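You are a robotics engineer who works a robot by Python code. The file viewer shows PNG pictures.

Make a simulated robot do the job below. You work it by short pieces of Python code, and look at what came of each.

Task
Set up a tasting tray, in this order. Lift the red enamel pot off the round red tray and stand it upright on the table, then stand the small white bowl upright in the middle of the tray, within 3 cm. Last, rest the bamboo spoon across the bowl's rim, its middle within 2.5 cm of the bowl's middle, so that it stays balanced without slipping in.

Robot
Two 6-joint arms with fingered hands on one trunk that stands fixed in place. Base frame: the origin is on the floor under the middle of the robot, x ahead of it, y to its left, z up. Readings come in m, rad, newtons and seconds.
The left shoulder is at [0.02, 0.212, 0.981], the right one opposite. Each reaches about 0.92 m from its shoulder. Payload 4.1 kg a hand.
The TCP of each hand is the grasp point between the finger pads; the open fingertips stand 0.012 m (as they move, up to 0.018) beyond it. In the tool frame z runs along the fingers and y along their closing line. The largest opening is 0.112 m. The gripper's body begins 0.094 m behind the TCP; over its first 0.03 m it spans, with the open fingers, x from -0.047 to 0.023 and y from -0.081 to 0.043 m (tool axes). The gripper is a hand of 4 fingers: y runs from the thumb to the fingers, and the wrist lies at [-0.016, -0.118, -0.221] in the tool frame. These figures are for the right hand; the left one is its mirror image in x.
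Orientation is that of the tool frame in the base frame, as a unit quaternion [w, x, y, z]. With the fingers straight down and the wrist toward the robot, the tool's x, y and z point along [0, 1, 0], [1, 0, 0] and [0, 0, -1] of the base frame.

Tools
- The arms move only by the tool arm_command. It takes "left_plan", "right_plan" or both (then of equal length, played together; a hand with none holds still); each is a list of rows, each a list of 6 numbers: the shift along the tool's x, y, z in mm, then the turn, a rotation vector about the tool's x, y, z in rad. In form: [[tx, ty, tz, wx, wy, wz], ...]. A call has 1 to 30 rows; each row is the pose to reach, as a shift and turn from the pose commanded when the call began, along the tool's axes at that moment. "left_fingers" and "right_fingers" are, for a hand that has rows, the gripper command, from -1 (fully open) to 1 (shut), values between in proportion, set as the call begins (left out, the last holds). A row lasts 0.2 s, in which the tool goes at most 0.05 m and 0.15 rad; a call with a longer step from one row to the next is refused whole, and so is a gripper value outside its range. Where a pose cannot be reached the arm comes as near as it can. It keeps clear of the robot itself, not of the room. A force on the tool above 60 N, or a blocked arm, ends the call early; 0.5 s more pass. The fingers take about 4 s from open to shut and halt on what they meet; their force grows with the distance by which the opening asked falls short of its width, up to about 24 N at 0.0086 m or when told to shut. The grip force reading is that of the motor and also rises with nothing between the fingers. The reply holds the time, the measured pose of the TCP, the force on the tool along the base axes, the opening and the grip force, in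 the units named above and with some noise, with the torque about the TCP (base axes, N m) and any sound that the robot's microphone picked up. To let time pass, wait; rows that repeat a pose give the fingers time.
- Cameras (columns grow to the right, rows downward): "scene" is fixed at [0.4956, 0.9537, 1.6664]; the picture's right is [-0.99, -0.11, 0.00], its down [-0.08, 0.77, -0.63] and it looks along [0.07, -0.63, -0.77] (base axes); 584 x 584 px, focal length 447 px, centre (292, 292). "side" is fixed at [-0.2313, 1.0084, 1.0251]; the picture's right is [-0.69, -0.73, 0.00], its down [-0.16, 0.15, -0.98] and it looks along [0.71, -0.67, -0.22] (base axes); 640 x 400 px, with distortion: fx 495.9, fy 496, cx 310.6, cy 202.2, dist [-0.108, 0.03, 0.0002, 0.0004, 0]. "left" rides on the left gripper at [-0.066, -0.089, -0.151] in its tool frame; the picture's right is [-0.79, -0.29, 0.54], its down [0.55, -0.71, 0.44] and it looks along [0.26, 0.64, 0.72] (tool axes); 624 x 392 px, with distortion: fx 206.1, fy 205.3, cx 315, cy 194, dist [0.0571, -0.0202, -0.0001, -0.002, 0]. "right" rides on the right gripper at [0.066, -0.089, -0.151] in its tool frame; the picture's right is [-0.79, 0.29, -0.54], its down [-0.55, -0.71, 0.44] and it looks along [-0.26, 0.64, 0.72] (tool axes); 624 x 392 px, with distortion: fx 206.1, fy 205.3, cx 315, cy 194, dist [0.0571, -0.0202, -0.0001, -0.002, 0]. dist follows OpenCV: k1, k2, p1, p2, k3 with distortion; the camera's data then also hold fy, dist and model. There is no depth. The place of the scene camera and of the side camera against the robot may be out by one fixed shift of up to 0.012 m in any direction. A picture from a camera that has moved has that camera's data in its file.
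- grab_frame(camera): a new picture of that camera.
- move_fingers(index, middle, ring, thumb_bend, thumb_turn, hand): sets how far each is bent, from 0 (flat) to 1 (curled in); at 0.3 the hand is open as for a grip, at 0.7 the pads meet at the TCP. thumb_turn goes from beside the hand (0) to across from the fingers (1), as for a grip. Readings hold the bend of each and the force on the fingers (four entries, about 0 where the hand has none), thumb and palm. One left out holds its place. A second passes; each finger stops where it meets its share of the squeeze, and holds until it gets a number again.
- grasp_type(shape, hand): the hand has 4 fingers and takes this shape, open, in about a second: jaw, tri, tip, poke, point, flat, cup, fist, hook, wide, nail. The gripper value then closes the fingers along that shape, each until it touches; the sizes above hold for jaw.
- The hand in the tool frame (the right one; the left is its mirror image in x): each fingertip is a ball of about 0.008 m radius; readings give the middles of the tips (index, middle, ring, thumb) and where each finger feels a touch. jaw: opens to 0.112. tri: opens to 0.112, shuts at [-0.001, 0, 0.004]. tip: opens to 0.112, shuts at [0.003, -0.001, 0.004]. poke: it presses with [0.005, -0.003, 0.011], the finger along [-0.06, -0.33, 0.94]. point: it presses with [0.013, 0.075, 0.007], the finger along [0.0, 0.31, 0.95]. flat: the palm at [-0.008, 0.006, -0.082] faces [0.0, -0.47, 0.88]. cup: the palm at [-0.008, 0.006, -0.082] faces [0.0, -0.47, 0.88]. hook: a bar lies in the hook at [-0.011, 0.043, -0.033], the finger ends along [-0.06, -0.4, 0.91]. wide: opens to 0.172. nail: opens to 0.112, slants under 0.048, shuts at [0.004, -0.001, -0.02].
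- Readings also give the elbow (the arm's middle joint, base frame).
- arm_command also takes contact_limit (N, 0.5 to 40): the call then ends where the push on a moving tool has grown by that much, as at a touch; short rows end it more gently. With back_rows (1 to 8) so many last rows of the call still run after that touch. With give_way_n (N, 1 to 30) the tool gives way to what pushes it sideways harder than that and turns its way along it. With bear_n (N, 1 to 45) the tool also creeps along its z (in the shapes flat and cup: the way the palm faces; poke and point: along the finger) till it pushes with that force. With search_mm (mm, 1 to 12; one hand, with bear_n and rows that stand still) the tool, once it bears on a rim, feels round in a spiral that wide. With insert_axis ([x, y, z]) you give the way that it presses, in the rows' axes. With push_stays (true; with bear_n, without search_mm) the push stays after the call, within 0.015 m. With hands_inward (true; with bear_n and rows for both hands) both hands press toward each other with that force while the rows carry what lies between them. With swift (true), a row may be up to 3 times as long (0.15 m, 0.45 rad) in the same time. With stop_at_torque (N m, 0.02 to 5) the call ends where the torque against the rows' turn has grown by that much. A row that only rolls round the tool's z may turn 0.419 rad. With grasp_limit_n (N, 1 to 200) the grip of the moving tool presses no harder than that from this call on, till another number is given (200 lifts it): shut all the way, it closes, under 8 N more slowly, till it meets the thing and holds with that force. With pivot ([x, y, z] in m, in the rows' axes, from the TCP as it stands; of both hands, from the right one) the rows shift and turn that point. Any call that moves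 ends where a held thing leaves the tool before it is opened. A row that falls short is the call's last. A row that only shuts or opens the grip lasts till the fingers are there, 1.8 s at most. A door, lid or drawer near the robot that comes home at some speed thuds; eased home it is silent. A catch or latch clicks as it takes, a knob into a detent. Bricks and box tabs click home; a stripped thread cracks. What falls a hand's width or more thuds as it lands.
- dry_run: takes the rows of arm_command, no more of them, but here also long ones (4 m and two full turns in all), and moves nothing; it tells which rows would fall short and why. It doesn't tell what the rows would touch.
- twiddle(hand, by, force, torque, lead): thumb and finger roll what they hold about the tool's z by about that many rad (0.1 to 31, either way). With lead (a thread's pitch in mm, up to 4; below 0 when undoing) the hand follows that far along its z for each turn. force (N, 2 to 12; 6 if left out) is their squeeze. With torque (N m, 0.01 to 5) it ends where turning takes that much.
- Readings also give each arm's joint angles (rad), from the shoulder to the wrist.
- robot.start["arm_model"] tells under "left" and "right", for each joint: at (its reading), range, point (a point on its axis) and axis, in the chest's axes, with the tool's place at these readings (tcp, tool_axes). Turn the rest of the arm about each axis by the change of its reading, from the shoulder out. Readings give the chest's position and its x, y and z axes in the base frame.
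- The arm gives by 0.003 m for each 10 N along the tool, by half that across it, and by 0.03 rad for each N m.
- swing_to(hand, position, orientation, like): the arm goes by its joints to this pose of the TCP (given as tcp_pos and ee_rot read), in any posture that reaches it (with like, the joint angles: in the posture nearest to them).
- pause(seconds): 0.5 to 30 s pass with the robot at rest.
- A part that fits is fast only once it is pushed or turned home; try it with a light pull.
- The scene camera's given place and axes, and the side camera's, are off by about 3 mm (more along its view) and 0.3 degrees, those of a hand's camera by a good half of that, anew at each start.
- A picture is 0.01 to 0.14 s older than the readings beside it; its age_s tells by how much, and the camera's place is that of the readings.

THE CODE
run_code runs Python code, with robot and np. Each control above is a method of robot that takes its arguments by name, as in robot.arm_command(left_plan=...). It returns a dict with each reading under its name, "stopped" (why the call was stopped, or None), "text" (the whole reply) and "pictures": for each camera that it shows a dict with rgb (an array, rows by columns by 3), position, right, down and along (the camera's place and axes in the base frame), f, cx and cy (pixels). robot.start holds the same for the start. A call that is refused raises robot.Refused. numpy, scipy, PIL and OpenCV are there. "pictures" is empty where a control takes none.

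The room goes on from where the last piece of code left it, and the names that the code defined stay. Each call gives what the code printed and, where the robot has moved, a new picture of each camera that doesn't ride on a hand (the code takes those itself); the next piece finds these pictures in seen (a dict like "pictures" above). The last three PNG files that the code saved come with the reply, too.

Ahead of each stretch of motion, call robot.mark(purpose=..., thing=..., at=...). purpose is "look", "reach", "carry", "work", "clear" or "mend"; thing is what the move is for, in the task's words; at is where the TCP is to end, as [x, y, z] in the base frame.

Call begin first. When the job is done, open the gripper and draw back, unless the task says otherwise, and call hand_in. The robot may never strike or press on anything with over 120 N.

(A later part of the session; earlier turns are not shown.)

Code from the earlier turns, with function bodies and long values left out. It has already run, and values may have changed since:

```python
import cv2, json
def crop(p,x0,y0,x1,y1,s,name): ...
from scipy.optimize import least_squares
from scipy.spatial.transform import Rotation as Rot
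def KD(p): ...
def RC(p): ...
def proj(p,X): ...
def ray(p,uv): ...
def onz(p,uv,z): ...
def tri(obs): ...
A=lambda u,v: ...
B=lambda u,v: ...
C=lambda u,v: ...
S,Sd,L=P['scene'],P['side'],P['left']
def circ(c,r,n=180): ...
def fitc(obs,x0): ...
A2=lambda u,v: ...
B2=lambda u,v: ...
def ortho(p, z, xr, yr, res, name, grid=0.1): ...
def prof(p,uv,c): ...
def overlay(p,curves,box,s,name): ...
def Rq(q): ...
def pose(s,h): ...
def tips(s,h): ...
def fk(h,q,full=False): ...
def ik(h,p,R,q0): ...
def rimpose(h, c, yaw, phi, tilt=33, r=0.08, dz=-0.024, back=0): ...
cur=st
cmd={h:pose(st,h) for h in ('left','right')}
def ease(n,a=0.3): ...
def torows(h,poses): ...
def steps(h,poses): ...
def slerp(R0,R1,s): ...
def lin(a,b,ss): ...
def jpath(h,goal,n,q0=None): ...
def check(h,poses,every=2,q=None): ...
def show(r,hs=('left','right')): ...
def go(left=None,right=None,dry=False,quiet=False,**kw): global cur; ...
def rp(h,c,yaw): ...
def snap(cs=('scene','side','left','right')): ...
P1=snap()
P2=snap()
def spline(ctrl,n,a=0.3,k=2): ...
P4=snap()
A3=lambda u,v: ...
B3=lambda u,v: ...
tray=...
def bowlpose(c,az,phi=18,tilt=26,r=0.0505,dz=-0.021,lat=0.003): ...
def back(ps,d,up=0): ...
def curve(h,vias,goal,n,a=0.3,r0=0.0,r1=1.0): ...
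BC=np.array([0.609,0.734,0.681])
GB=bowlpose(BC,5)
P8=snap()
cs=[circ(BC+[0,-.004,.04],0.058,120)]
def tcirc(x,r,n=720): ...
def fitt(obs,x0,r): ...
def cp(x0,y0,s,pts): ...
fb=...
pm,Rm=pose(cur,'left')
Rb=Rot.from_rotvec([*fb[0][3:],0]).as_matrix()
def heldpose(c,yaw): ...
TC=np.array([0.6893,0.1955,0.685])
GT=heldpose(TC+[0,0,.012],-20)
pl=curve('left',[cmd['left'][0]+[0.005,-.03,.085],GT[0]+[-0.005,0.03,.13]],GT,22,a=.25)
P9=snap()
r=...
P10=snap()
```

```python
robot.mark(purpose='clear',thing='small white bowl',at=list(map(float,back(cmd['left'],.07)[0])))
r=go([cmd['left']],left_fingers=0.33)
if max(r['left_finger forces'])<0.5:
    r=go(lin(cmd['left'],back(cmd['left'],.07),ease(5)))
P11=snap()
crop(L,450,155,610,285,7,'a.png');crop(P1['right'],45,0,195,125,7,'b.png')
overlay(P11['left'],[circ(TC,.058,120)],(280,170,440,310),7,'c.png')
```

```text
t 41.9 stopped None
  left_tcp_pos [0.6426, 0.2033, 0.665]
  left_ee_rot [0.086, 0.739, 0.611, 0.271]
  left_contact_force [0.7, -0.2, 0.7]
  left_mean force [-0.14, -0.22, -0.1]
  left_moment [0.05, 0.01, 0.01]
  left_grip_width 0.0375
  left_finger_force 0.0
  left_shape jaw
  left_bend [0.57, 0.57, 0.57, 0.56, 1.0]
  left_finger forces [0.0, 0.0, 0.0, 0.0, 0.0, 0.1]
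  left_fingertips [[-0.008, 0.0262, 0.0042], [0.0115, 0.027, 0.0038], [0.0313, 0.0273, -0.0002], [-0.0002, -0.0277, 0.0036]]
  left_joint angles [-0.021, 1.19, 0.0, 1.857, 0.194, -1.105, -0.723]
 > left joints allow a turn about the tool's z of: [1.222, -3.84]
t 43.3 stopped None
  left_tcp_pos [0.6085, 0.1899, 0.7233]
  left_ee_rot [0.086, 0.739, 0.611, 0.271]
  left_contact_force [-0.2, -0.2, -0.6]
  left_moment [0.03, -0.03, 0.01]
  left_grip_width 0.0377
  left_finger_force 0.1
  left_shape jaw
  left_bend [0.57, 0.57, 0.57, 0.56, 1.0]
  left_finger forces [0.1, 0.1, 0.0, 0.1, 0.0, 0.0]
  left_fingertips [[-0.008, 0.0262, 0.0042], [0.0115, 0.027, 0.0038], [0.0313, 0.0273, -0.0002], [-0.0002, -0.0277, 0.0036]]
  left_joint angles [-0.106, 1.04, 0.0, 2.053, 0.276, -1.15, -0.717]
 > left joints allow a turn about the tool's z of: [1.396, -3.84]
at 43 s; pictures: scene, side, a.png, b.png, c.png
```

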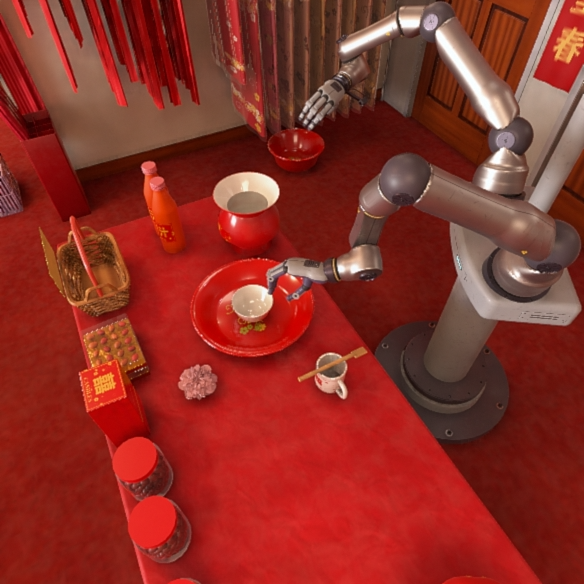

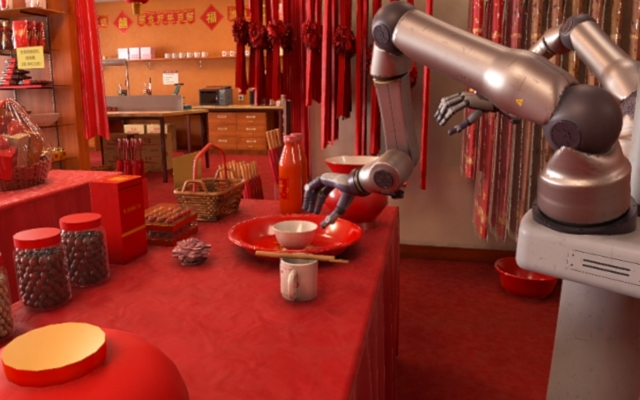

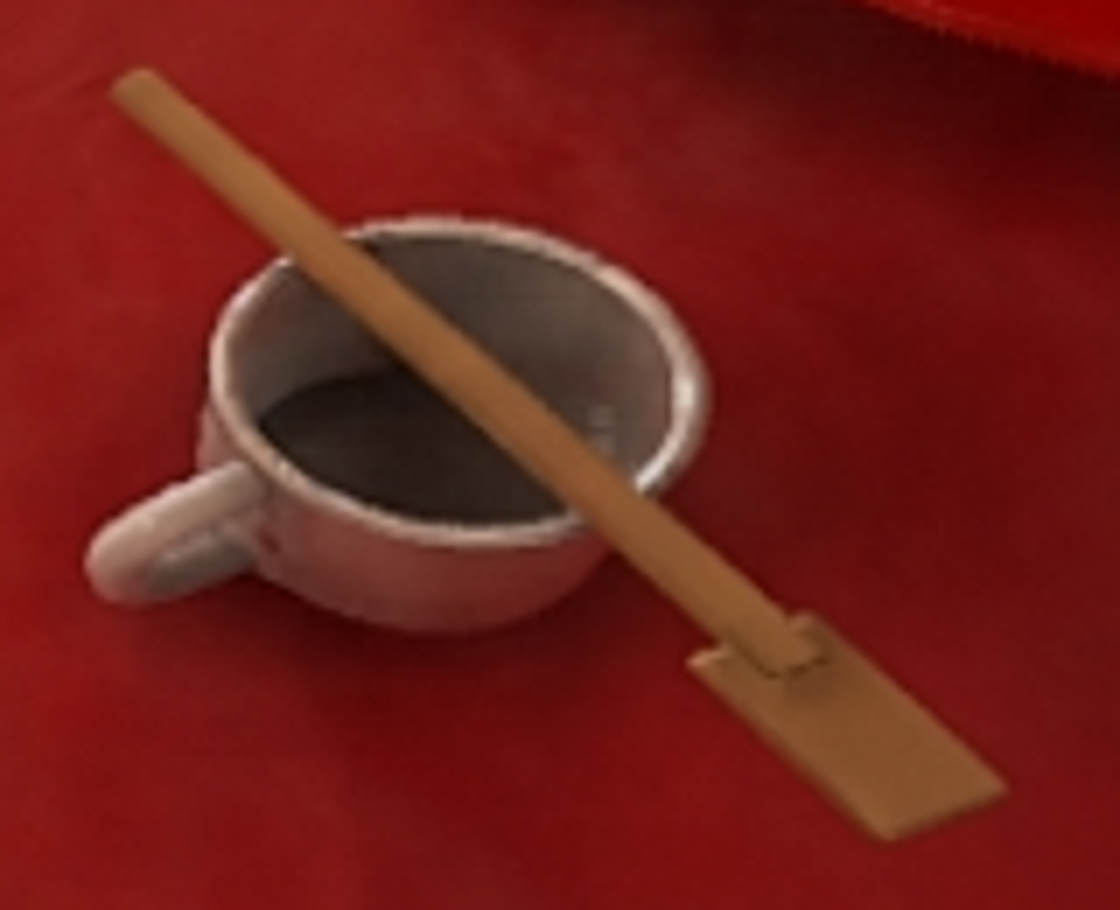

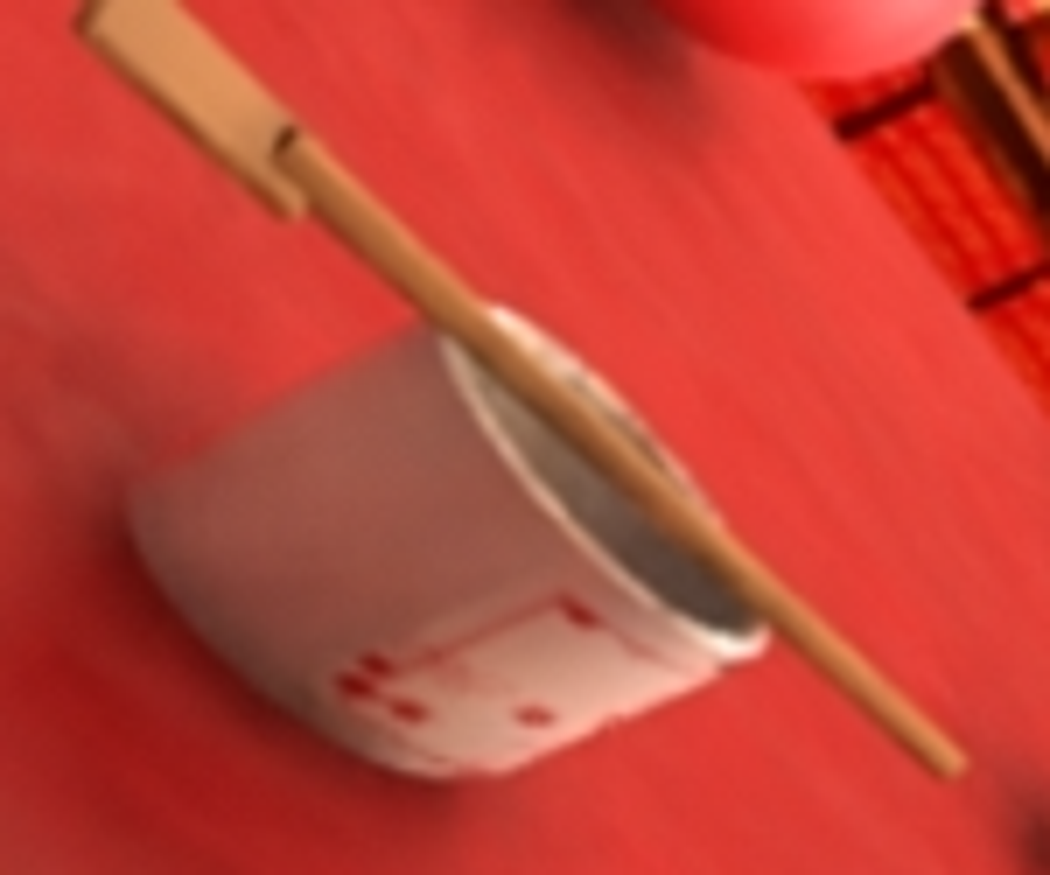

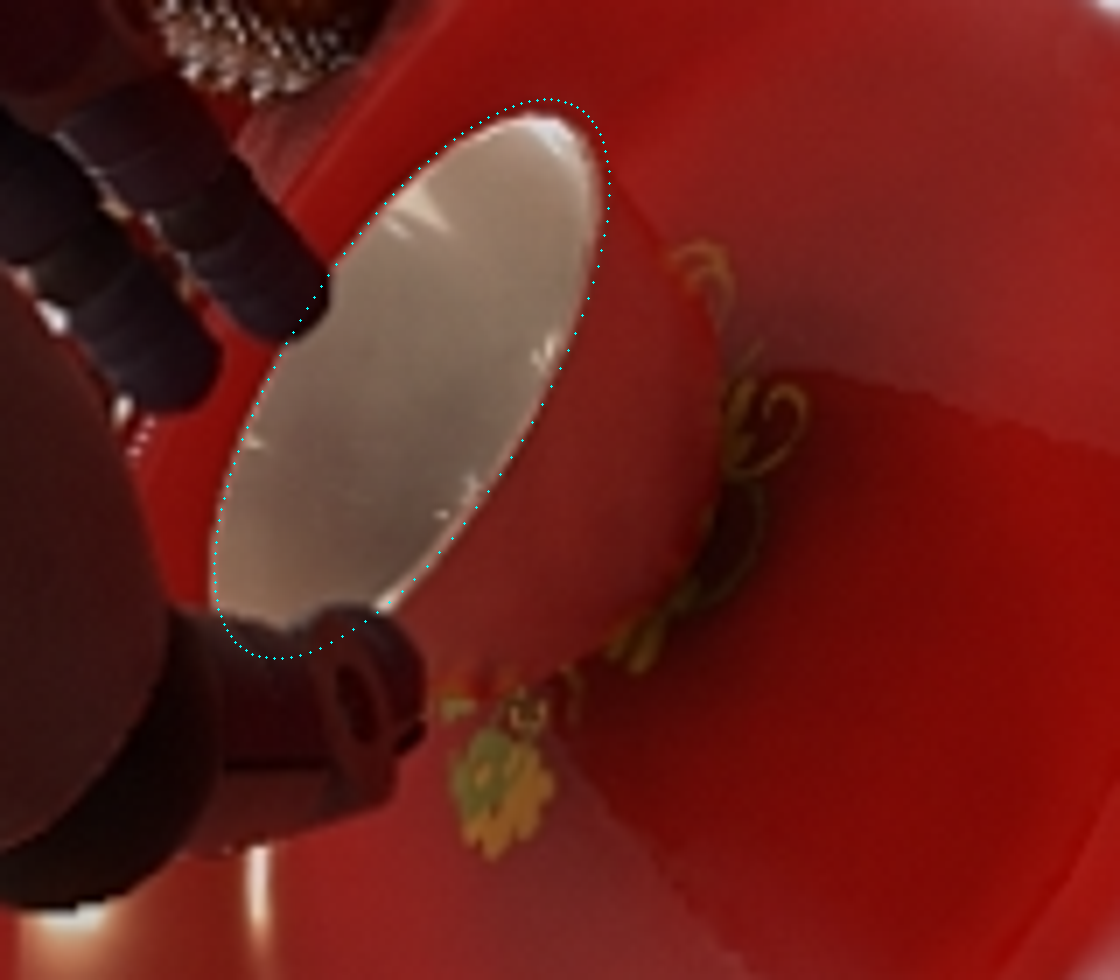

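```python
a7=lambda u,v:np.array([450+u/7,155+v/7]);b7=lambda u,v:np.array([45+u/7,v/7]);R1=P1['right']
e1=tri([(L,a7(128,80)),(R1,b7(957,770))]);print('end hand cams',e1)
print('end all',tri([(L,a7(128,80)),(R1,b7(957,770)),(P2['right'],C(369,146)),(P4['right'],C(292,185)),(S,A(645,797)),(Sd,B(278,566))]))
e2=tri([(L,a7(797,666)),(R1,b7(286,142))]);print('rod end at blade',e2)
print('blade root corner',tri([(L,a7(810,613)),(R1,b7(293,207))]),'blade end corner',tri([(L,a7(1007,788)),(R1,b7(88,20))]))
print(onz(L,[a7(690,660),a7(810,613),a7(1007,788),a7(885,838)],0.703))
x=onz(L,[a7(462,408),a7(500,362)],0.707);print(x,np.linalg.norm(x[0]-x[1]))
mug=fitc([(L,[a7(*q) for q in [(208,360),(430,213),(712,400),(470,548),(300,497),(620,268),(680,472)]]),(R1,[b7(*q) for q in [(440,345),(500,305),(520,495),(640,615),(740,660),(620,405)]])],[.459,.389,.70,.038]);print('mug',mug)
bw=fitt([(P11['left'],cp(280,170,7,[(216,560),(250,415),(370,237),(540,113),(603,190),(565,355),(480,497),(400,600)]))],[*TC,0,0],0.0572);print(bw)
```

```text
end hand cams (array([0.5376, 0.44  , 0.7045]), [array([0.1, 0.3]), array([0.3, 0.1])])
end all (array([0.5361, 0.438 , 0.7054]), [array([1.7, 0.6]), array([-0.1, -0.6]), array([0.6, 0.1]), array([1.1, 0.2]), array([-0.4,  0.3]), array([-0.2,  0.6])])
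rod end at blade (array([0.4036, 0.3506, 0.7051]), [array([ 0., -0.]), array([-0.1, -0.1])])
blade root corner (array([0.4137, 0.3463, 0.7007]), [array([0.5, 0.8]), array([0.9, 0.8])]) blade end corner (array([0.3866, 0.3276, 0.7006]), [array([0.1, 0.1]), array([0.1, 0.1])])
[[0.4037 0.3633 0.703 ]
 [0.4141 0.3472 0.703 ]
 [0.3862 0.3283 0.703 ]
 [0.3757 0.3437 0.703 ]]
[[0.451  0.3894 0.707 ]
 [0.4612 0.383  0.707 ]] 0.012078396456066513
mug (array([0.4621, 0.3905, 0.6977, 0.0379]), np.float64(0.45495580071326774))
(array([0.6871, 0.197 , 0.6851, 0.0024, 0.0101]), np.float64(0.33425293644941934))
at 43 s; pictures: none, as the robot has not moved
```

```python
def down(p,az):
    az=np.radians(az);y=np.array([np.cos(az),np.sin(az),0]);z=np.array([0,0,-1.]);return np.array(p,float),np.c_[np.cross(y,z),y,z]
SM=np.array([0.459,0.3875,0.705])
GS=down(SM+[0,0,.0028],-56.4);PS=back(GS,.035)
pl=curve('left',[cmd['left'][0]+[-.02,.0,.06],PS[0]+[0.01,-0.01,.075]],PS,14)
print(steps('left',pl));q=check('left',pl+[GS],1)
for az in (-75,-56.4,-40,-20):
    print(az);check('left',[down([.57,.29,.76],(az-56.4)/2),down([.688,.197,.693],az)],1,q)
rr=go(pl,dry=True)
```

```text
(np.float64(0.0284), 0.0887)
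left 0 [0.606 0.189 0.729] [-0.11  1.01  0.    2.07  0.27 -1.12 -0.72] 0.0
left 1 [0.6   0.192 0.742] [-0.1   0.95  0.    2.1   0.25 -1.06 -0.74] 0.0
left 2 [0.589 0.2   0.76 ] [-0.08  0.86  0.    2.15  0.19 -0.95 -0.75] 0.0
left 3 [0.574 0.217 0.776] [-0.03  0.76  0.    2.19  0.1  -0.83 -0.75] 0.0
left 4 [0.559 0.238 0.788] [ 0.03  0.67  0.    2.23 -0.03 -0.69 -0.72] 0.0
left 5 [0.543 0.26  0.796] [ 0.11  0.6   0.    2.24 -0.21 -0.57 -0.65] 0.0
left 6 [0.528 0.283 0.801] [ 0.2   0.54  0.    2.26 -0.46 -0.46 -0.51] 0.0
left 7 [0.513 0.307 0.804] [ 0.3   0.5   0.    2.26 -0.81 -0.4  -0.29] 0.0
left 8 [0.498 0.331 0.803] [ 0.43  0.48  0.    2.24 -1.26 -0.38  0.01] 0.0
left 9 [0.483 0.354 0.796] [ 0.55  0.49  0.    2.18 -1.73 -0.41  0.33] 0.0
left 10 [0.47  0.373 0.781] [ 0.64  0.53  0.    2.09 -2.06 -0.48  0.55] 0.0
left 11 [0.463 0.383 0.762] [ 0.69  0.59  0.    2.   -2.26 -0.53  0.66] 0.0
left 12 [0.46  0.387 0.748] [ 0.7   0.63  0.    1.95 -2.36 -0.56  0.72] 0.0
left 13 [0.459 0.388 0.743] [ 0.71  0.65  0.    1.93 -2.39 -0.57  0.74] 0.0
left 14 [0.459 0.388 0.708] [ 0.72  0.72  0.    1.93 -2.3  -0.52  0.63] 0.0
-75
left 0 [0.57 0.29 0.76] [ 0.44  0.84  0.    1.54 -2.62 -0.71  1.12] 0.0
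left 1 [0.688 0.197 0.693] [ 0.27  1.51  0.    0.3  -2.82 -1.26  1.44] 0.0015
-56.4
left 0 [0.57 0.29 0.76] [ 0.43  0.79  0.    1.67 -2.48 -0.55  1.12] 0.0
left 1 [0.688 0.197 0.693] [ 0.27  1.23  0.    1.   -2.68 -0.68  1.5 ] 0.0
-40
left 0 [0.57 0.29 0.76] [ 0.41  0.76  0.    1.78 -2.29 -0.4   1.05] 0.0
left 1 [0.688 0.197 0.693] [ 0.24  1.13  0.    1.29 -2.5  -0.33  1.55] 0.0
-20
left 0 [0.57 0.29 0.76] [ 0.35  0.72  0.    1.92 -1.79 -0.24  0.75] 0.0
left 1 [0.688 0.197 0.693] [ 0.03  1.1   0.    1.4  -0.58  0.08  0.07] 0.0106
every row is in reach
left fingertips at the last pose, as now bent (base frame): [[0.467, 0.362, 0.738], [0.483, 0.372, 0.738], [0.501, 0.383, 0.742], [0.445, 0.411, 0.739]]
at 43 s; pictures: scene, side
```

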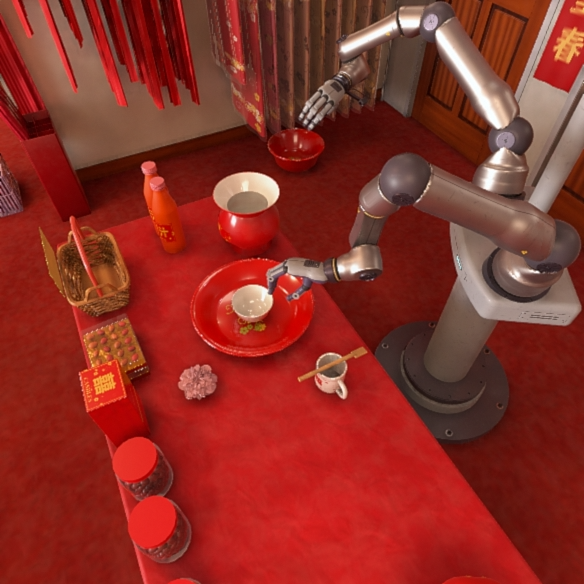

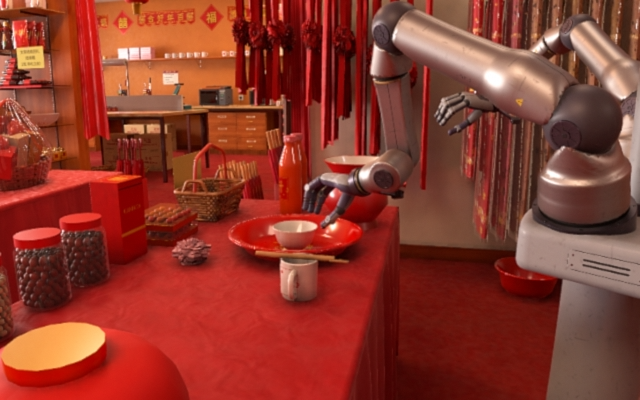

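```python
robot.mark(purpose='reach',thing='bamboo spoon',at=list(map(float,GS[0])))
r=robot.grasp_type(shape='tri',hand='left');cur=r;print(r['left_fingertips'],r['left_tcp_pos'],r['left_finger forces'])
pl=curve('left',[cmd['left'][0]+[-.02,.0,.06],PS[0]+[0.01,-0.01,.075]],PS,18)
r=go(pl,left_fingers=0.56)
P12=snap()
rod=np.linspace([0.537,0.439,0.705],[0.4036,0.3506,0.705],40)
overlay(P12['left'],[rod,circ([.461,.3905,.699],.038,90),tips(r,'left'),SM],(230,150,450,350),5,'a.png')
overlay(P12['side'],[rod,tips(r,'left'),SM],(240,200,360,310),8,'b.png')
overlay(P12['scene'],[rod,tips(r,'left'),SM],(280,320,390,420),8,'c.png')
print(PS[0],tips(r,'left'))
```

```text
[[-0.0124, 0.0623, 0.0038], [0.0112, 0.0638, 0.0037], [0.0267, -0.0184, -0.038], [-0.0004, -0.0641, 0.0025]] [0.6071, 0.1915, 0.7236] [0.1, 0.0, 0.1, 0.0, 0.0, 0.0]
t 48.3 stopped None
  left_tcp_pos [0.4609, 0.3887, 0.7416]
  left_ee_rot [0.0, 0.958, 0.287, 0.0]
  left_contact_force [0.4, -0.3, 1.5]
  left_moment [-0.01, -0.02, 0.0]
  left_grip_width 0.0238
  left_finger_force 0.1
  left_shape tri
  left_bend [0.61, 0.61, 0.94, 0.62, 1.0]
  left_finger forces [0.0, 0.0, 0.0, 0.0, 0.0, 0.0]
  left_fingertips [[-0.0073, 0.0202, 0.0047], [0.0119, 0.0201, 0.0035], [0.0272, -0.0204, -0.046], [0.0003, -0.0222, 0.0038]]
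  left_joint angles [0.71, 0.651, 0.0, 1.916, -2.398, -0.572, 0.749]
 > left joints allow a turn about the tool's z of: [0.524, -0.175]
[0.459  0.3875 0.7428] [[0.4659 0.3678 0.7369]
 [0.4819 0.3785 0.7381]
 [0.4724 0.4207 0.7876]
 [0.4489 0.4074 0.7378]]
at 48 s; pictures: scene, side, a.png, b.png, c.png
```

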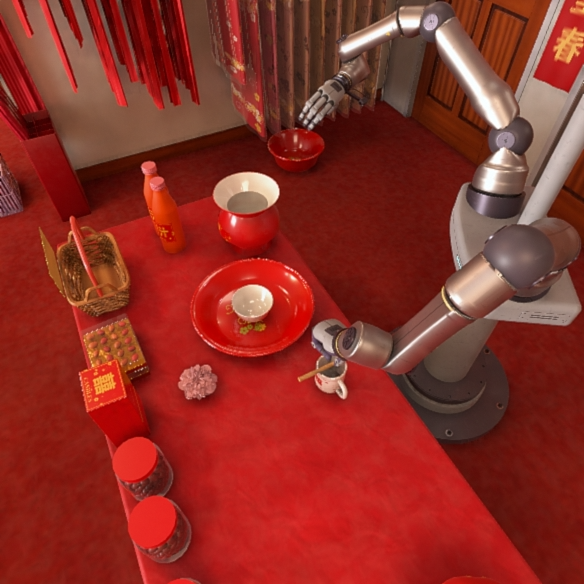

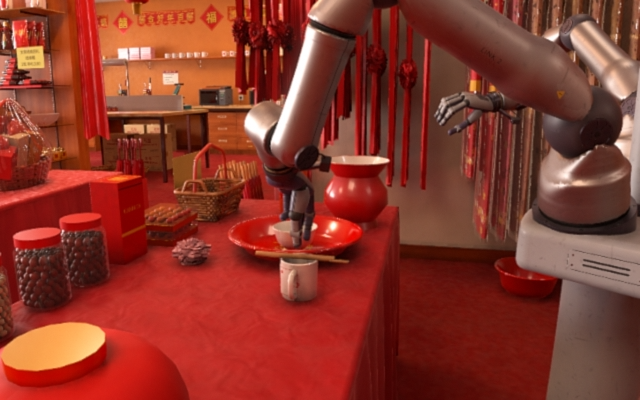

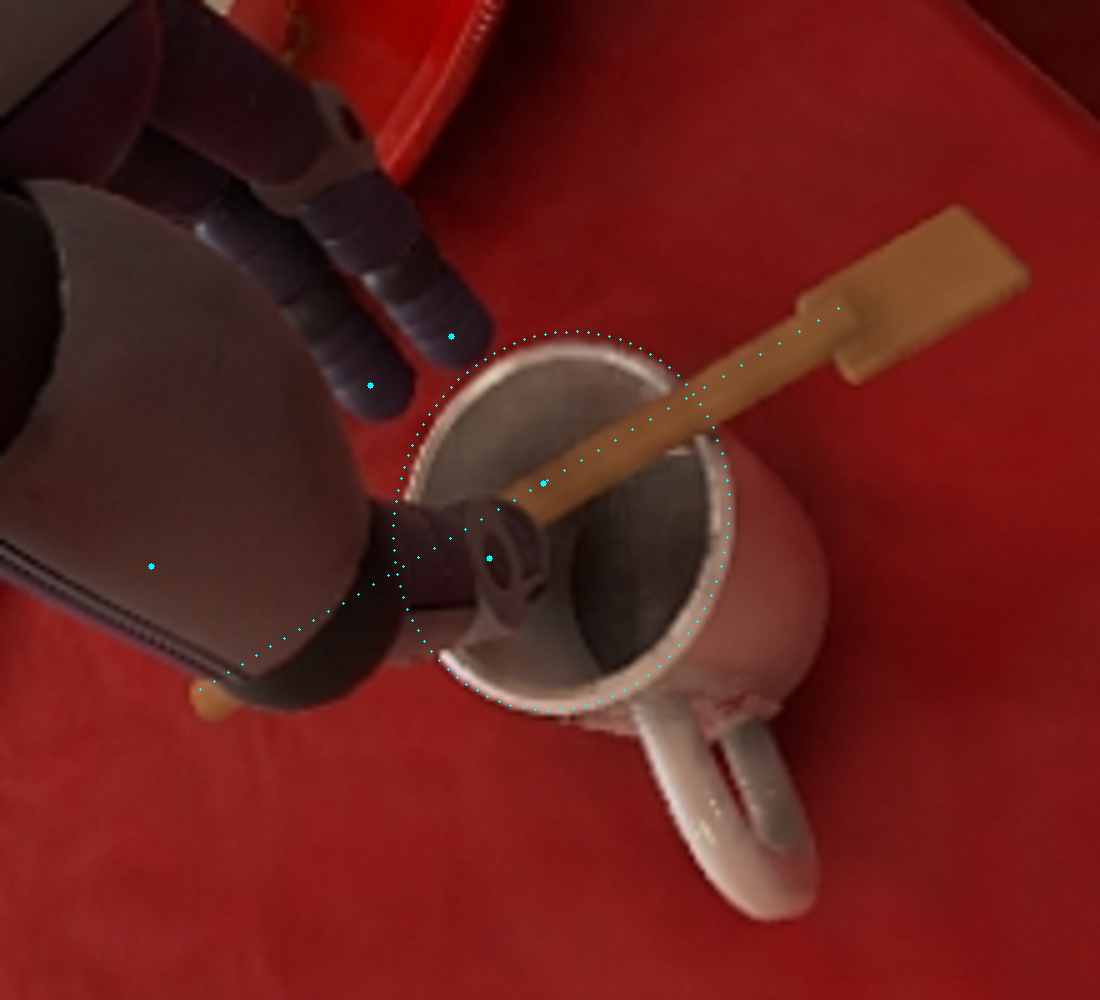

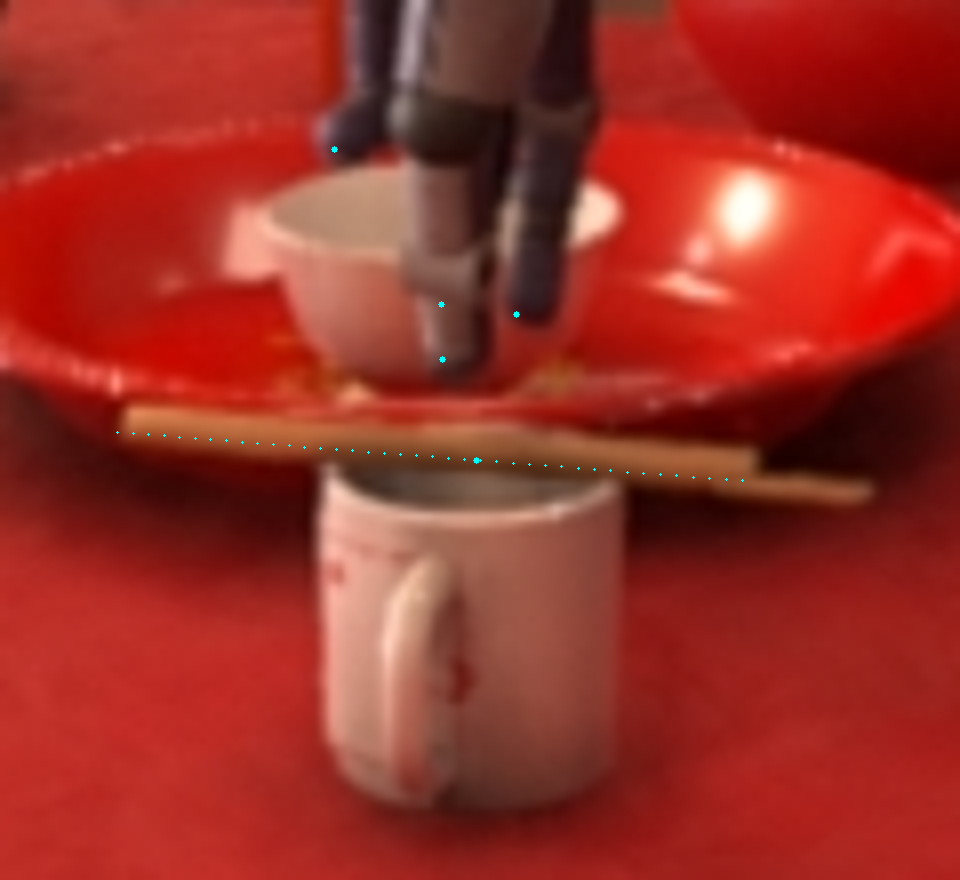

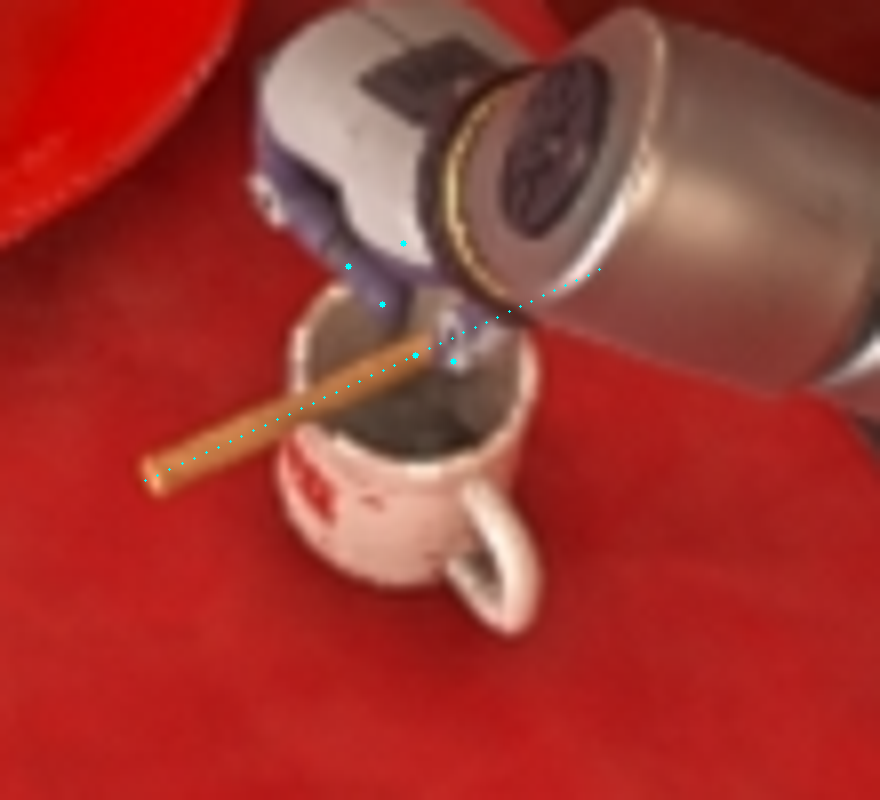

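```python
R=GS[1];GS2=(np.array([0.459,0.3875,0.707])-0.0012*R[:,1]-0.001*R[:,0],R)
r=go(lin(cmd['left'],GS2,ease(6)))
P13=snap()
overlay(P13['left'],[tips(r,'left')],(230,150,450,350),5,'a.png')
if not r['stopped'] and max(r['left_finger forces'])<0.4:
    r=go([cmd['left']],left_fingers=1,grasp_limit_n=8)
P14=snap()
overlay(P14['left'],[tips(r,'left')],(230,150,450,350),5,'b.png')
overlay(P14['side'],[rod,tips(r,'left'),SM],(240,200,360,310),8,'c.png')
```

```text
t 49.9 stopped None
  left_tcp_pos [0.4581, 0.3882, 0.7049]
  left_ee_rot [0.0, 0.958, 0.287, 0.0]
  left_contact_force [-1.2, 1.0, 0.8]
  left_moment [0.01, 0.01, 0.01]
  left_grip_width 0.0238
  left_finger_force 0.1
  left_shape tri
  left_bend [0.61, 0.61, 0.94, 0.62, 1.0]
  left_finger forces [0.4, 0.0, 0.1, 0.1, 0.0, 0.1]
  left_fingertips [[-0.0073, 0.0202, 0.0047], [0.0119, 0.0201, 0.0035], [0.0272, -0.0204, -0.046], [0.0003, -0.0222, 0.0038]]
  left_touch [[-0.0127, 0.0277, 0.0072], None, None, None]
  left_joint angles [0.724, 0.723, 0.0, 1.925, -2.307, -0.52, 0.628]
 > left joints allow a turn about the tool's z of: [0.524, -0.175]
at 50 s; pictures: scene, side, a.png, b.png, c.png
```

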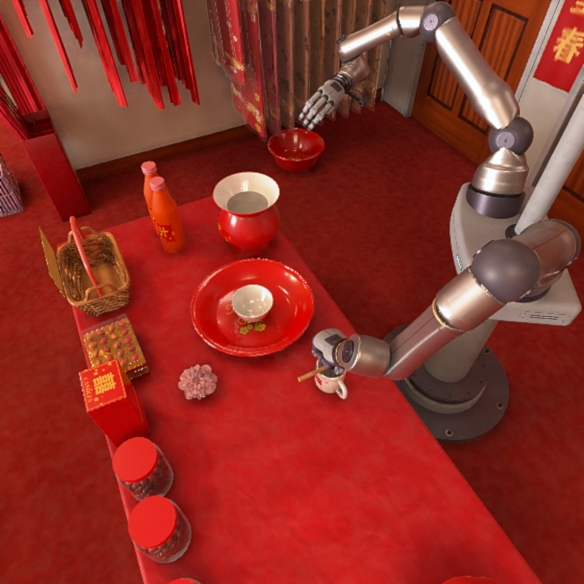

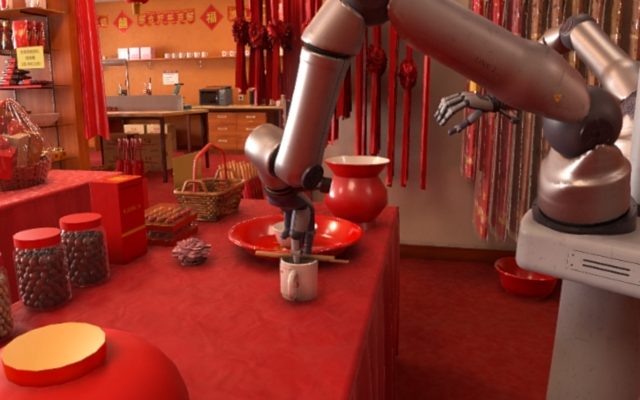

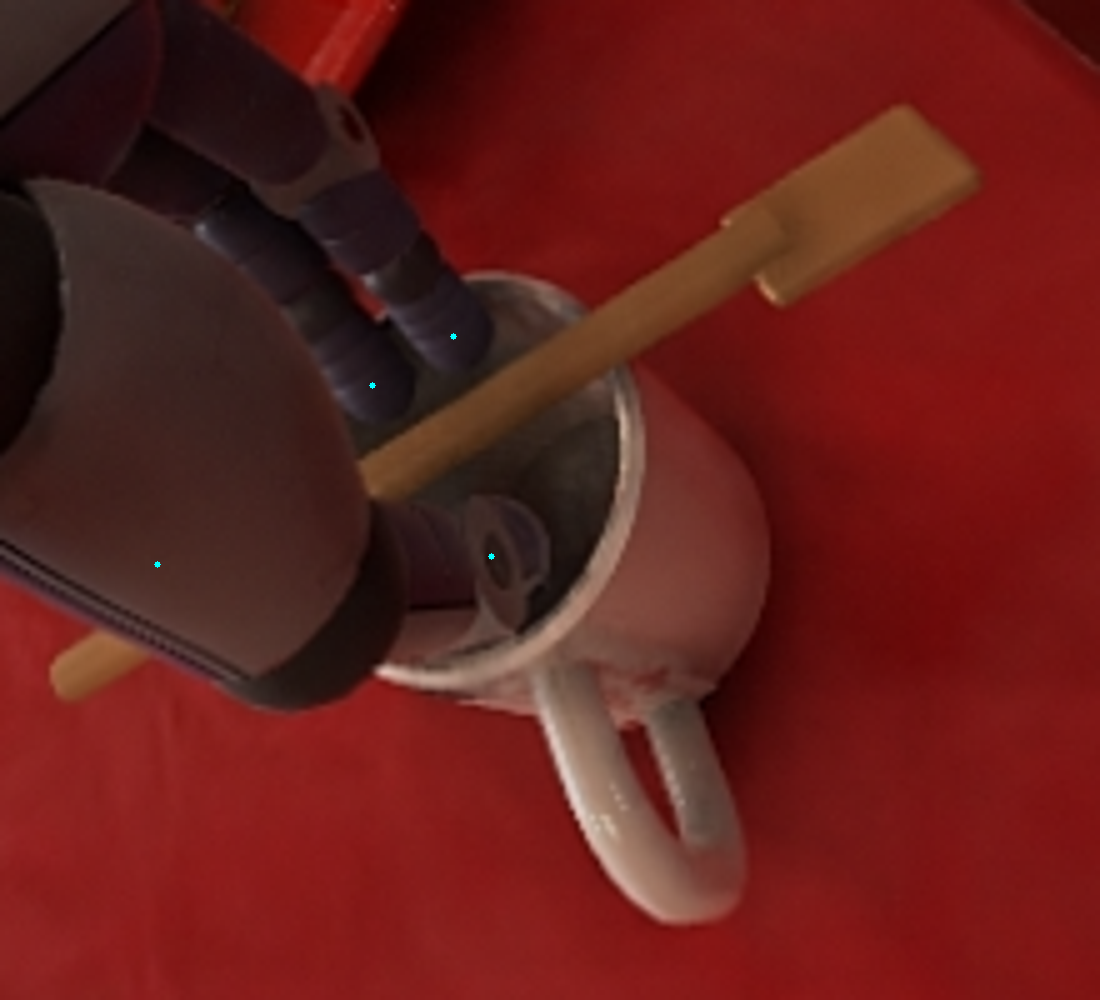

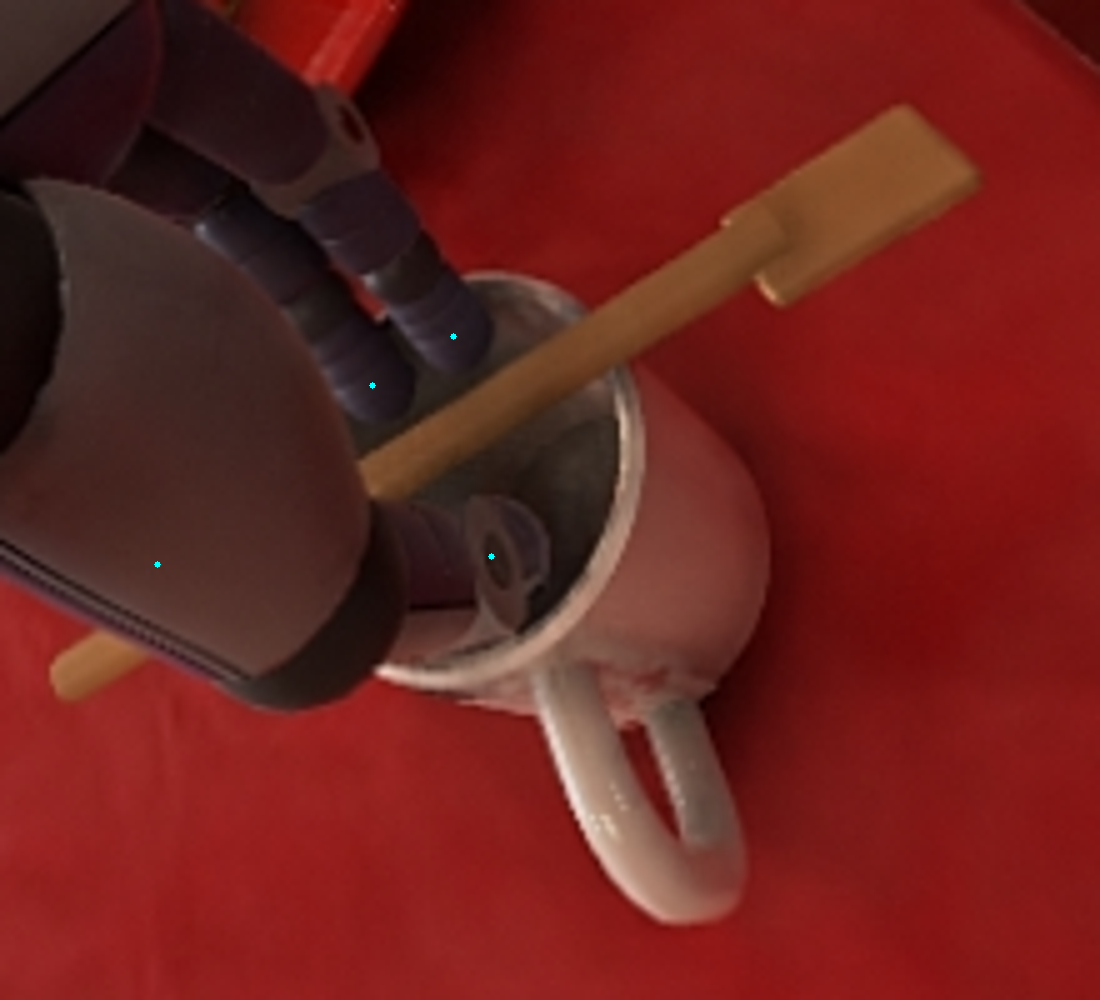

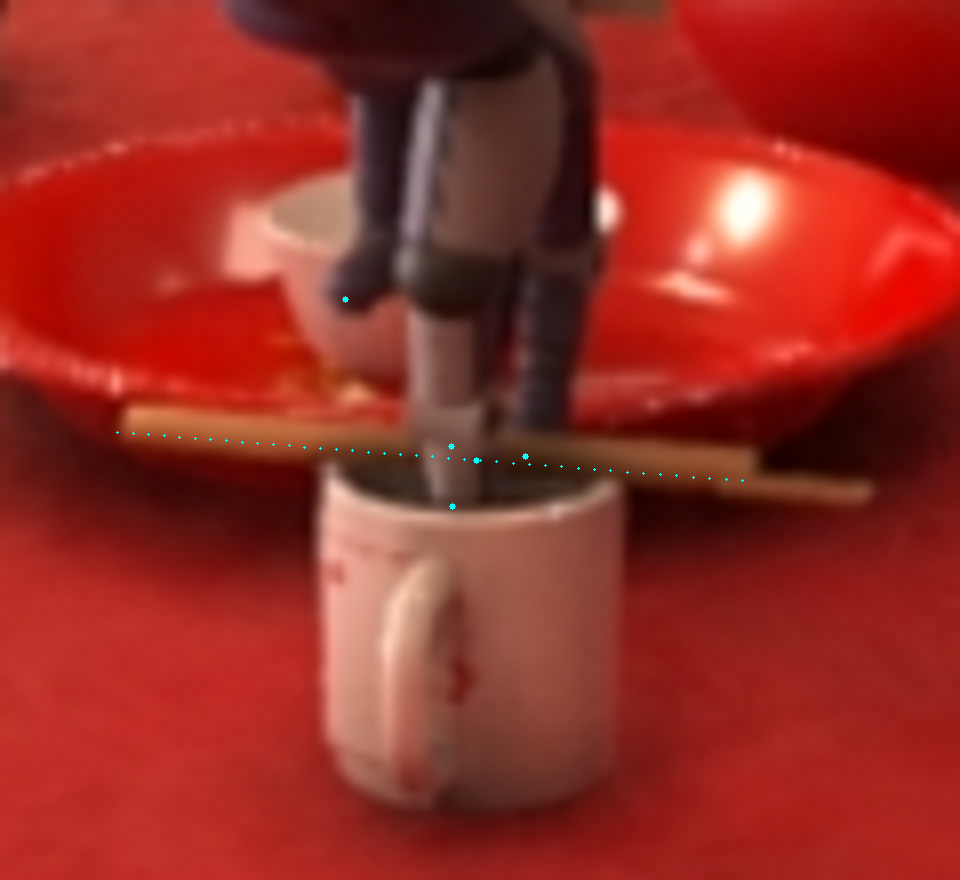

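```python
g=(cmd['left'][0]+[0,0,.0015],cmd['left'][1])
r=go([g]*6,left_fingers=1,grasp_limit_n=8)
P14=snap()
overlay(P14['left'],[tips(r,'left')],(230,150,450,350),5,'b.png')
overlay(P14['side'],[rod,tips(r,'left'),SM],(240,200,360,310),8,'c.png')
```

```text
t 51.6 stopped None
  left_tcp_pos [0.4588, 0.3892, 0.7063]
  left_ee_rot [0.0, 0.958, 0.287, 0.0]
  left_contact_force [-0.2, -0.2, 1.0]
  left_mean force [-0.09, 0.21, 0.27]
  left_moment [-0.03, 0.01, -0.02]
  left_grip_width 0.0035
  left_finger_force 8.3
  left_shape tri
  left_bend [0.68, 0.68, 0.99, 0.68, 1.0]
  left_finger forces [4.7, 3.2, 0.0, 0.0, 8.0, 0.1]
  left_fingertips [[-0.007, 0.0097, 0.0049], [0.0115, 0.0098, 0.0043], [0.0268, -0.0242, -0.0559], [0.0001, -0.0117, 0.0029]]
  left_touch [[-0.0069, 0.0045, 0.0052], [0.0113, 0.0043, 0.004], None, [-0.0004, -0.005, 0.0045]]
  left_joint angles [0.724, 0.719, 0.0, 1.925, -2.314, -0.522, 0.635]
 > left joints allow a turn about the tool's z of: [0.524, -0.175]
at 52 s; pictures: scene, side, b.png, c.png
```

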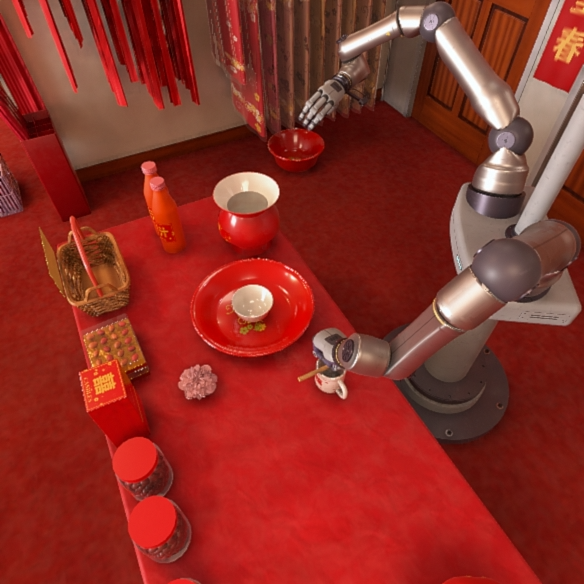

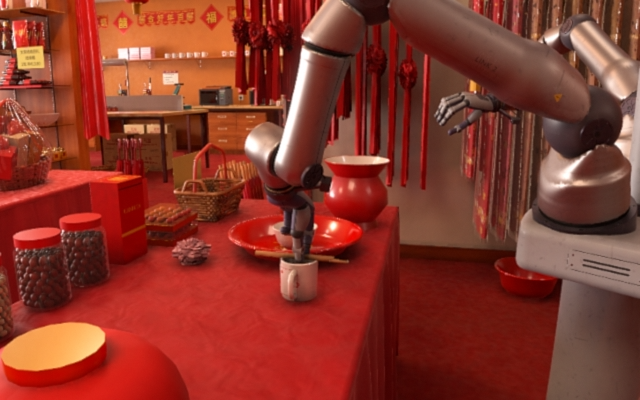

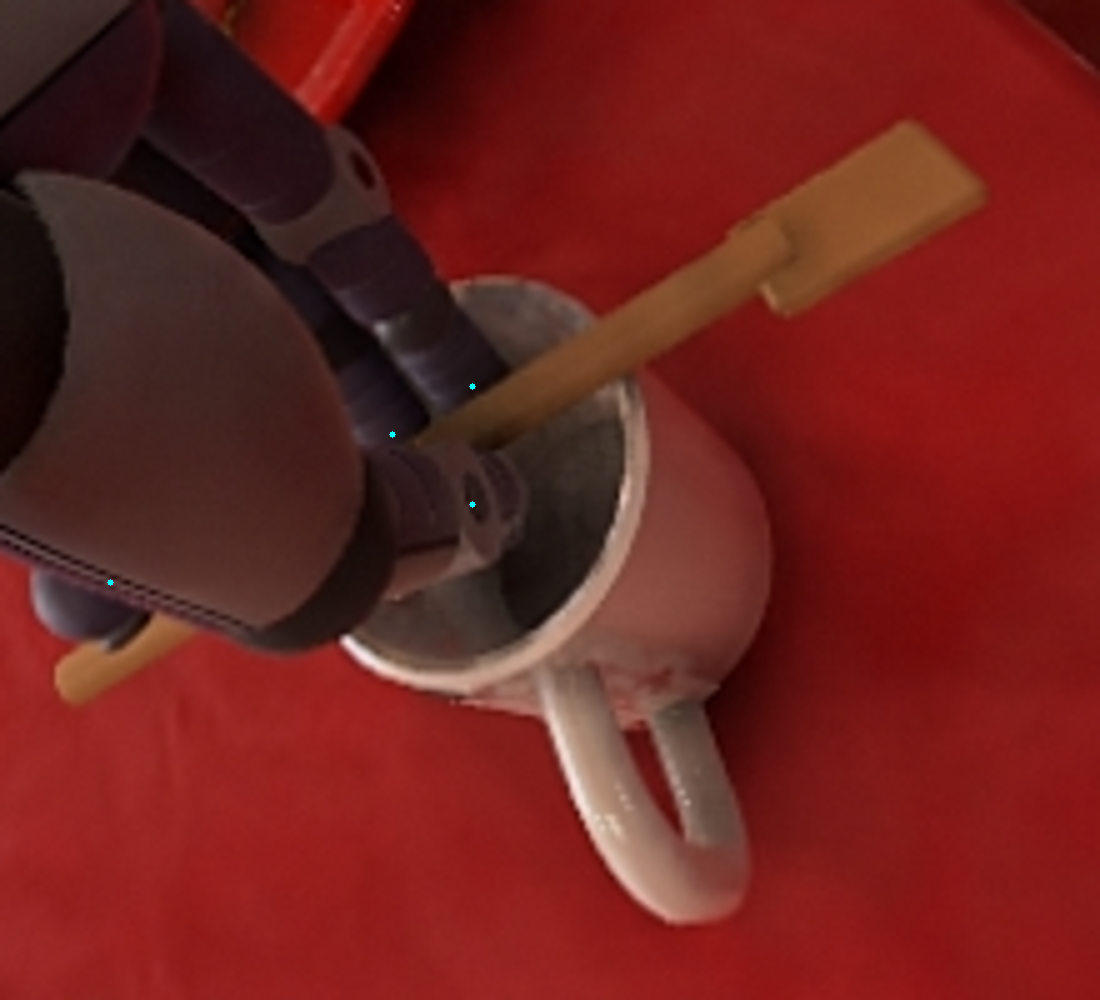

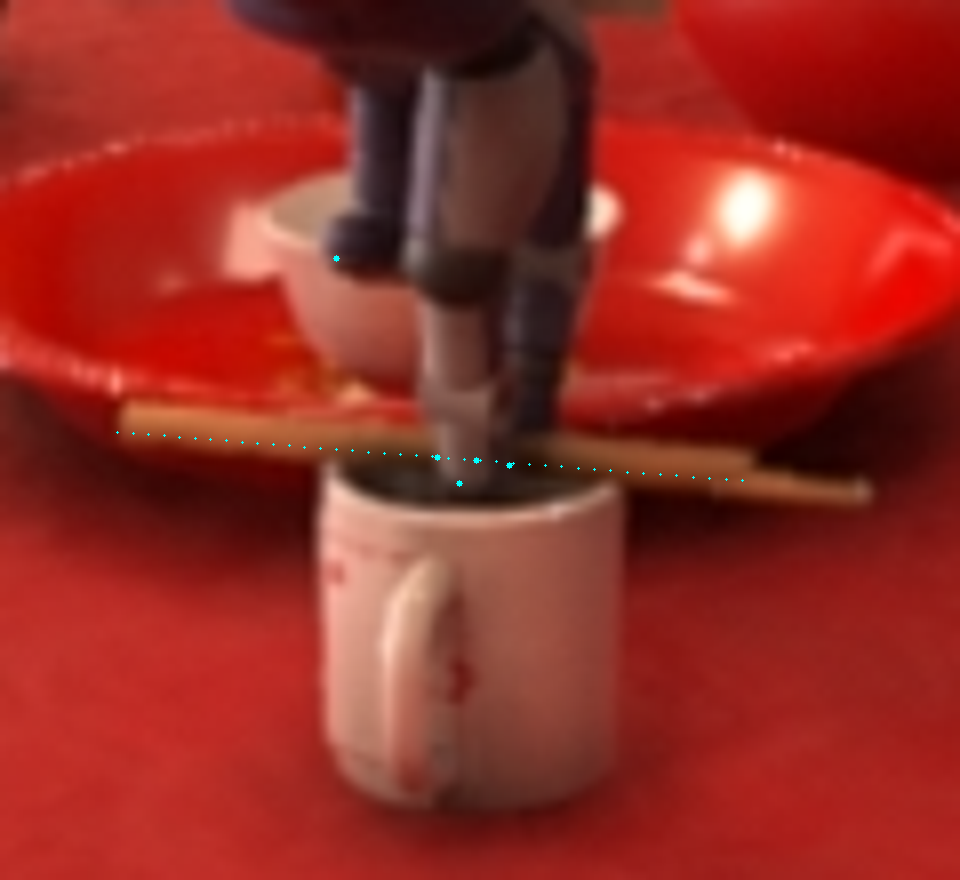

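```python
BW=np.array([0.6875,0.197,0.685])
Rs=down([0,0,0],-52)[1]
GP=(np.array([*BW[:2],0.6935])+0.008*Rs[:,0]+0.001*Rs[:,1],Rs)
PP=back(GP,.012)
pl=curve('left',[cmd['left'][0]+[0,0,.07],PP[0]+[0,0,.07]],PP,18)
print(steps('left',pl));check('left',pl,4)
robot.mark(purpose='carry',thing='bamboo spoon',at=list(map(float,GP[0])))
r=go(pl)
P15=snap()
p,R=pose(r,'left');rodh=p+np.linspace([.093,-.001,.002],[-.067,-.001,.002],40)@R.T
overlay(P15['left'],[tips(r,'left'),rodh,circ(BW,.0575,90)],(230,150,450,350),5,'a.png')
overlay(P15['side'],[rodh,circ(BW,.0575,60)],(245,190,345,270),10,'b.png')
overlay(P15['scene'],[rodh,circ(BW,.0575,60)],(205,260,305,345),10,'c.png')
```

```text
(np.float64(0.0261), 0.0055)
left 0 [0.458 0.388 0.712] [ 0.72  0.71  0.    1.93 -2.31 -0.52  0.64] 0.0
left 4 [0.495 0.358 0.765] [ 0.61  0.65  0.    1.87 -2.42 -0.56  0.89] 0.0
left 8 [0.576 0.294 0.777] [ 0.42  0.77  0.    1.64 -2.51 -0.56  1.19] 0.0
left 12 [0.657 0.23  0.762] [ 0.29  0.99  0.    1.28 -2.65 -0.62  1.49] 0.0
left 16 [0.694 0.201 0.709] [ 0.26  1.19  0.    1.03 -2.69 -0.64  1.58] 0.0
left 17 [0.694 0.201 0.706] [ 0.26  1.2   0.    1.03 -2.69 -0.63  1.57] 0.0
t 55.7 stopped None
  left_tcp_pos [0.6952, 0.2026, 0.7035]
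  left_ee_rot [-0.002, 0.945, 0.326, 0.003]
  left_contact_force [0.2, -0.4, -0.7]
  left_moment [-0.02, 0.0, 0.01]
  left_grip_width 0.0035
  left_finger_force 7.9
  left_shape tri
  left_bend [0.68, 0.68, 1.0, 0.68, 1.0]
  left_finger forces [4.8, 3.1, 0.0, 0.1, 7.8, 0.0]
  left_fingertips [[-0.007, 0.0097, 0.0049], [0.0115, 0.0098, 0.0043], [0.0271, -0.0235, -0.0627], [0.0001, -0.0117, 0.0029]]
  left_touch [[-0.007, 0.0034, 0.0054], [0.0112, 0.0047, 0.0038], None, [0.0, -0.0046, 0.0037]]
  left_joint angles [0.262, 1.201, 0.0, 1.03, -2.681, -0.627, 1.562]
 > left joints allow a turn about the tool's z of: [0.175, -0.349]
at 56 s; pictures: scene, side, a.png, b.png, c.png
```

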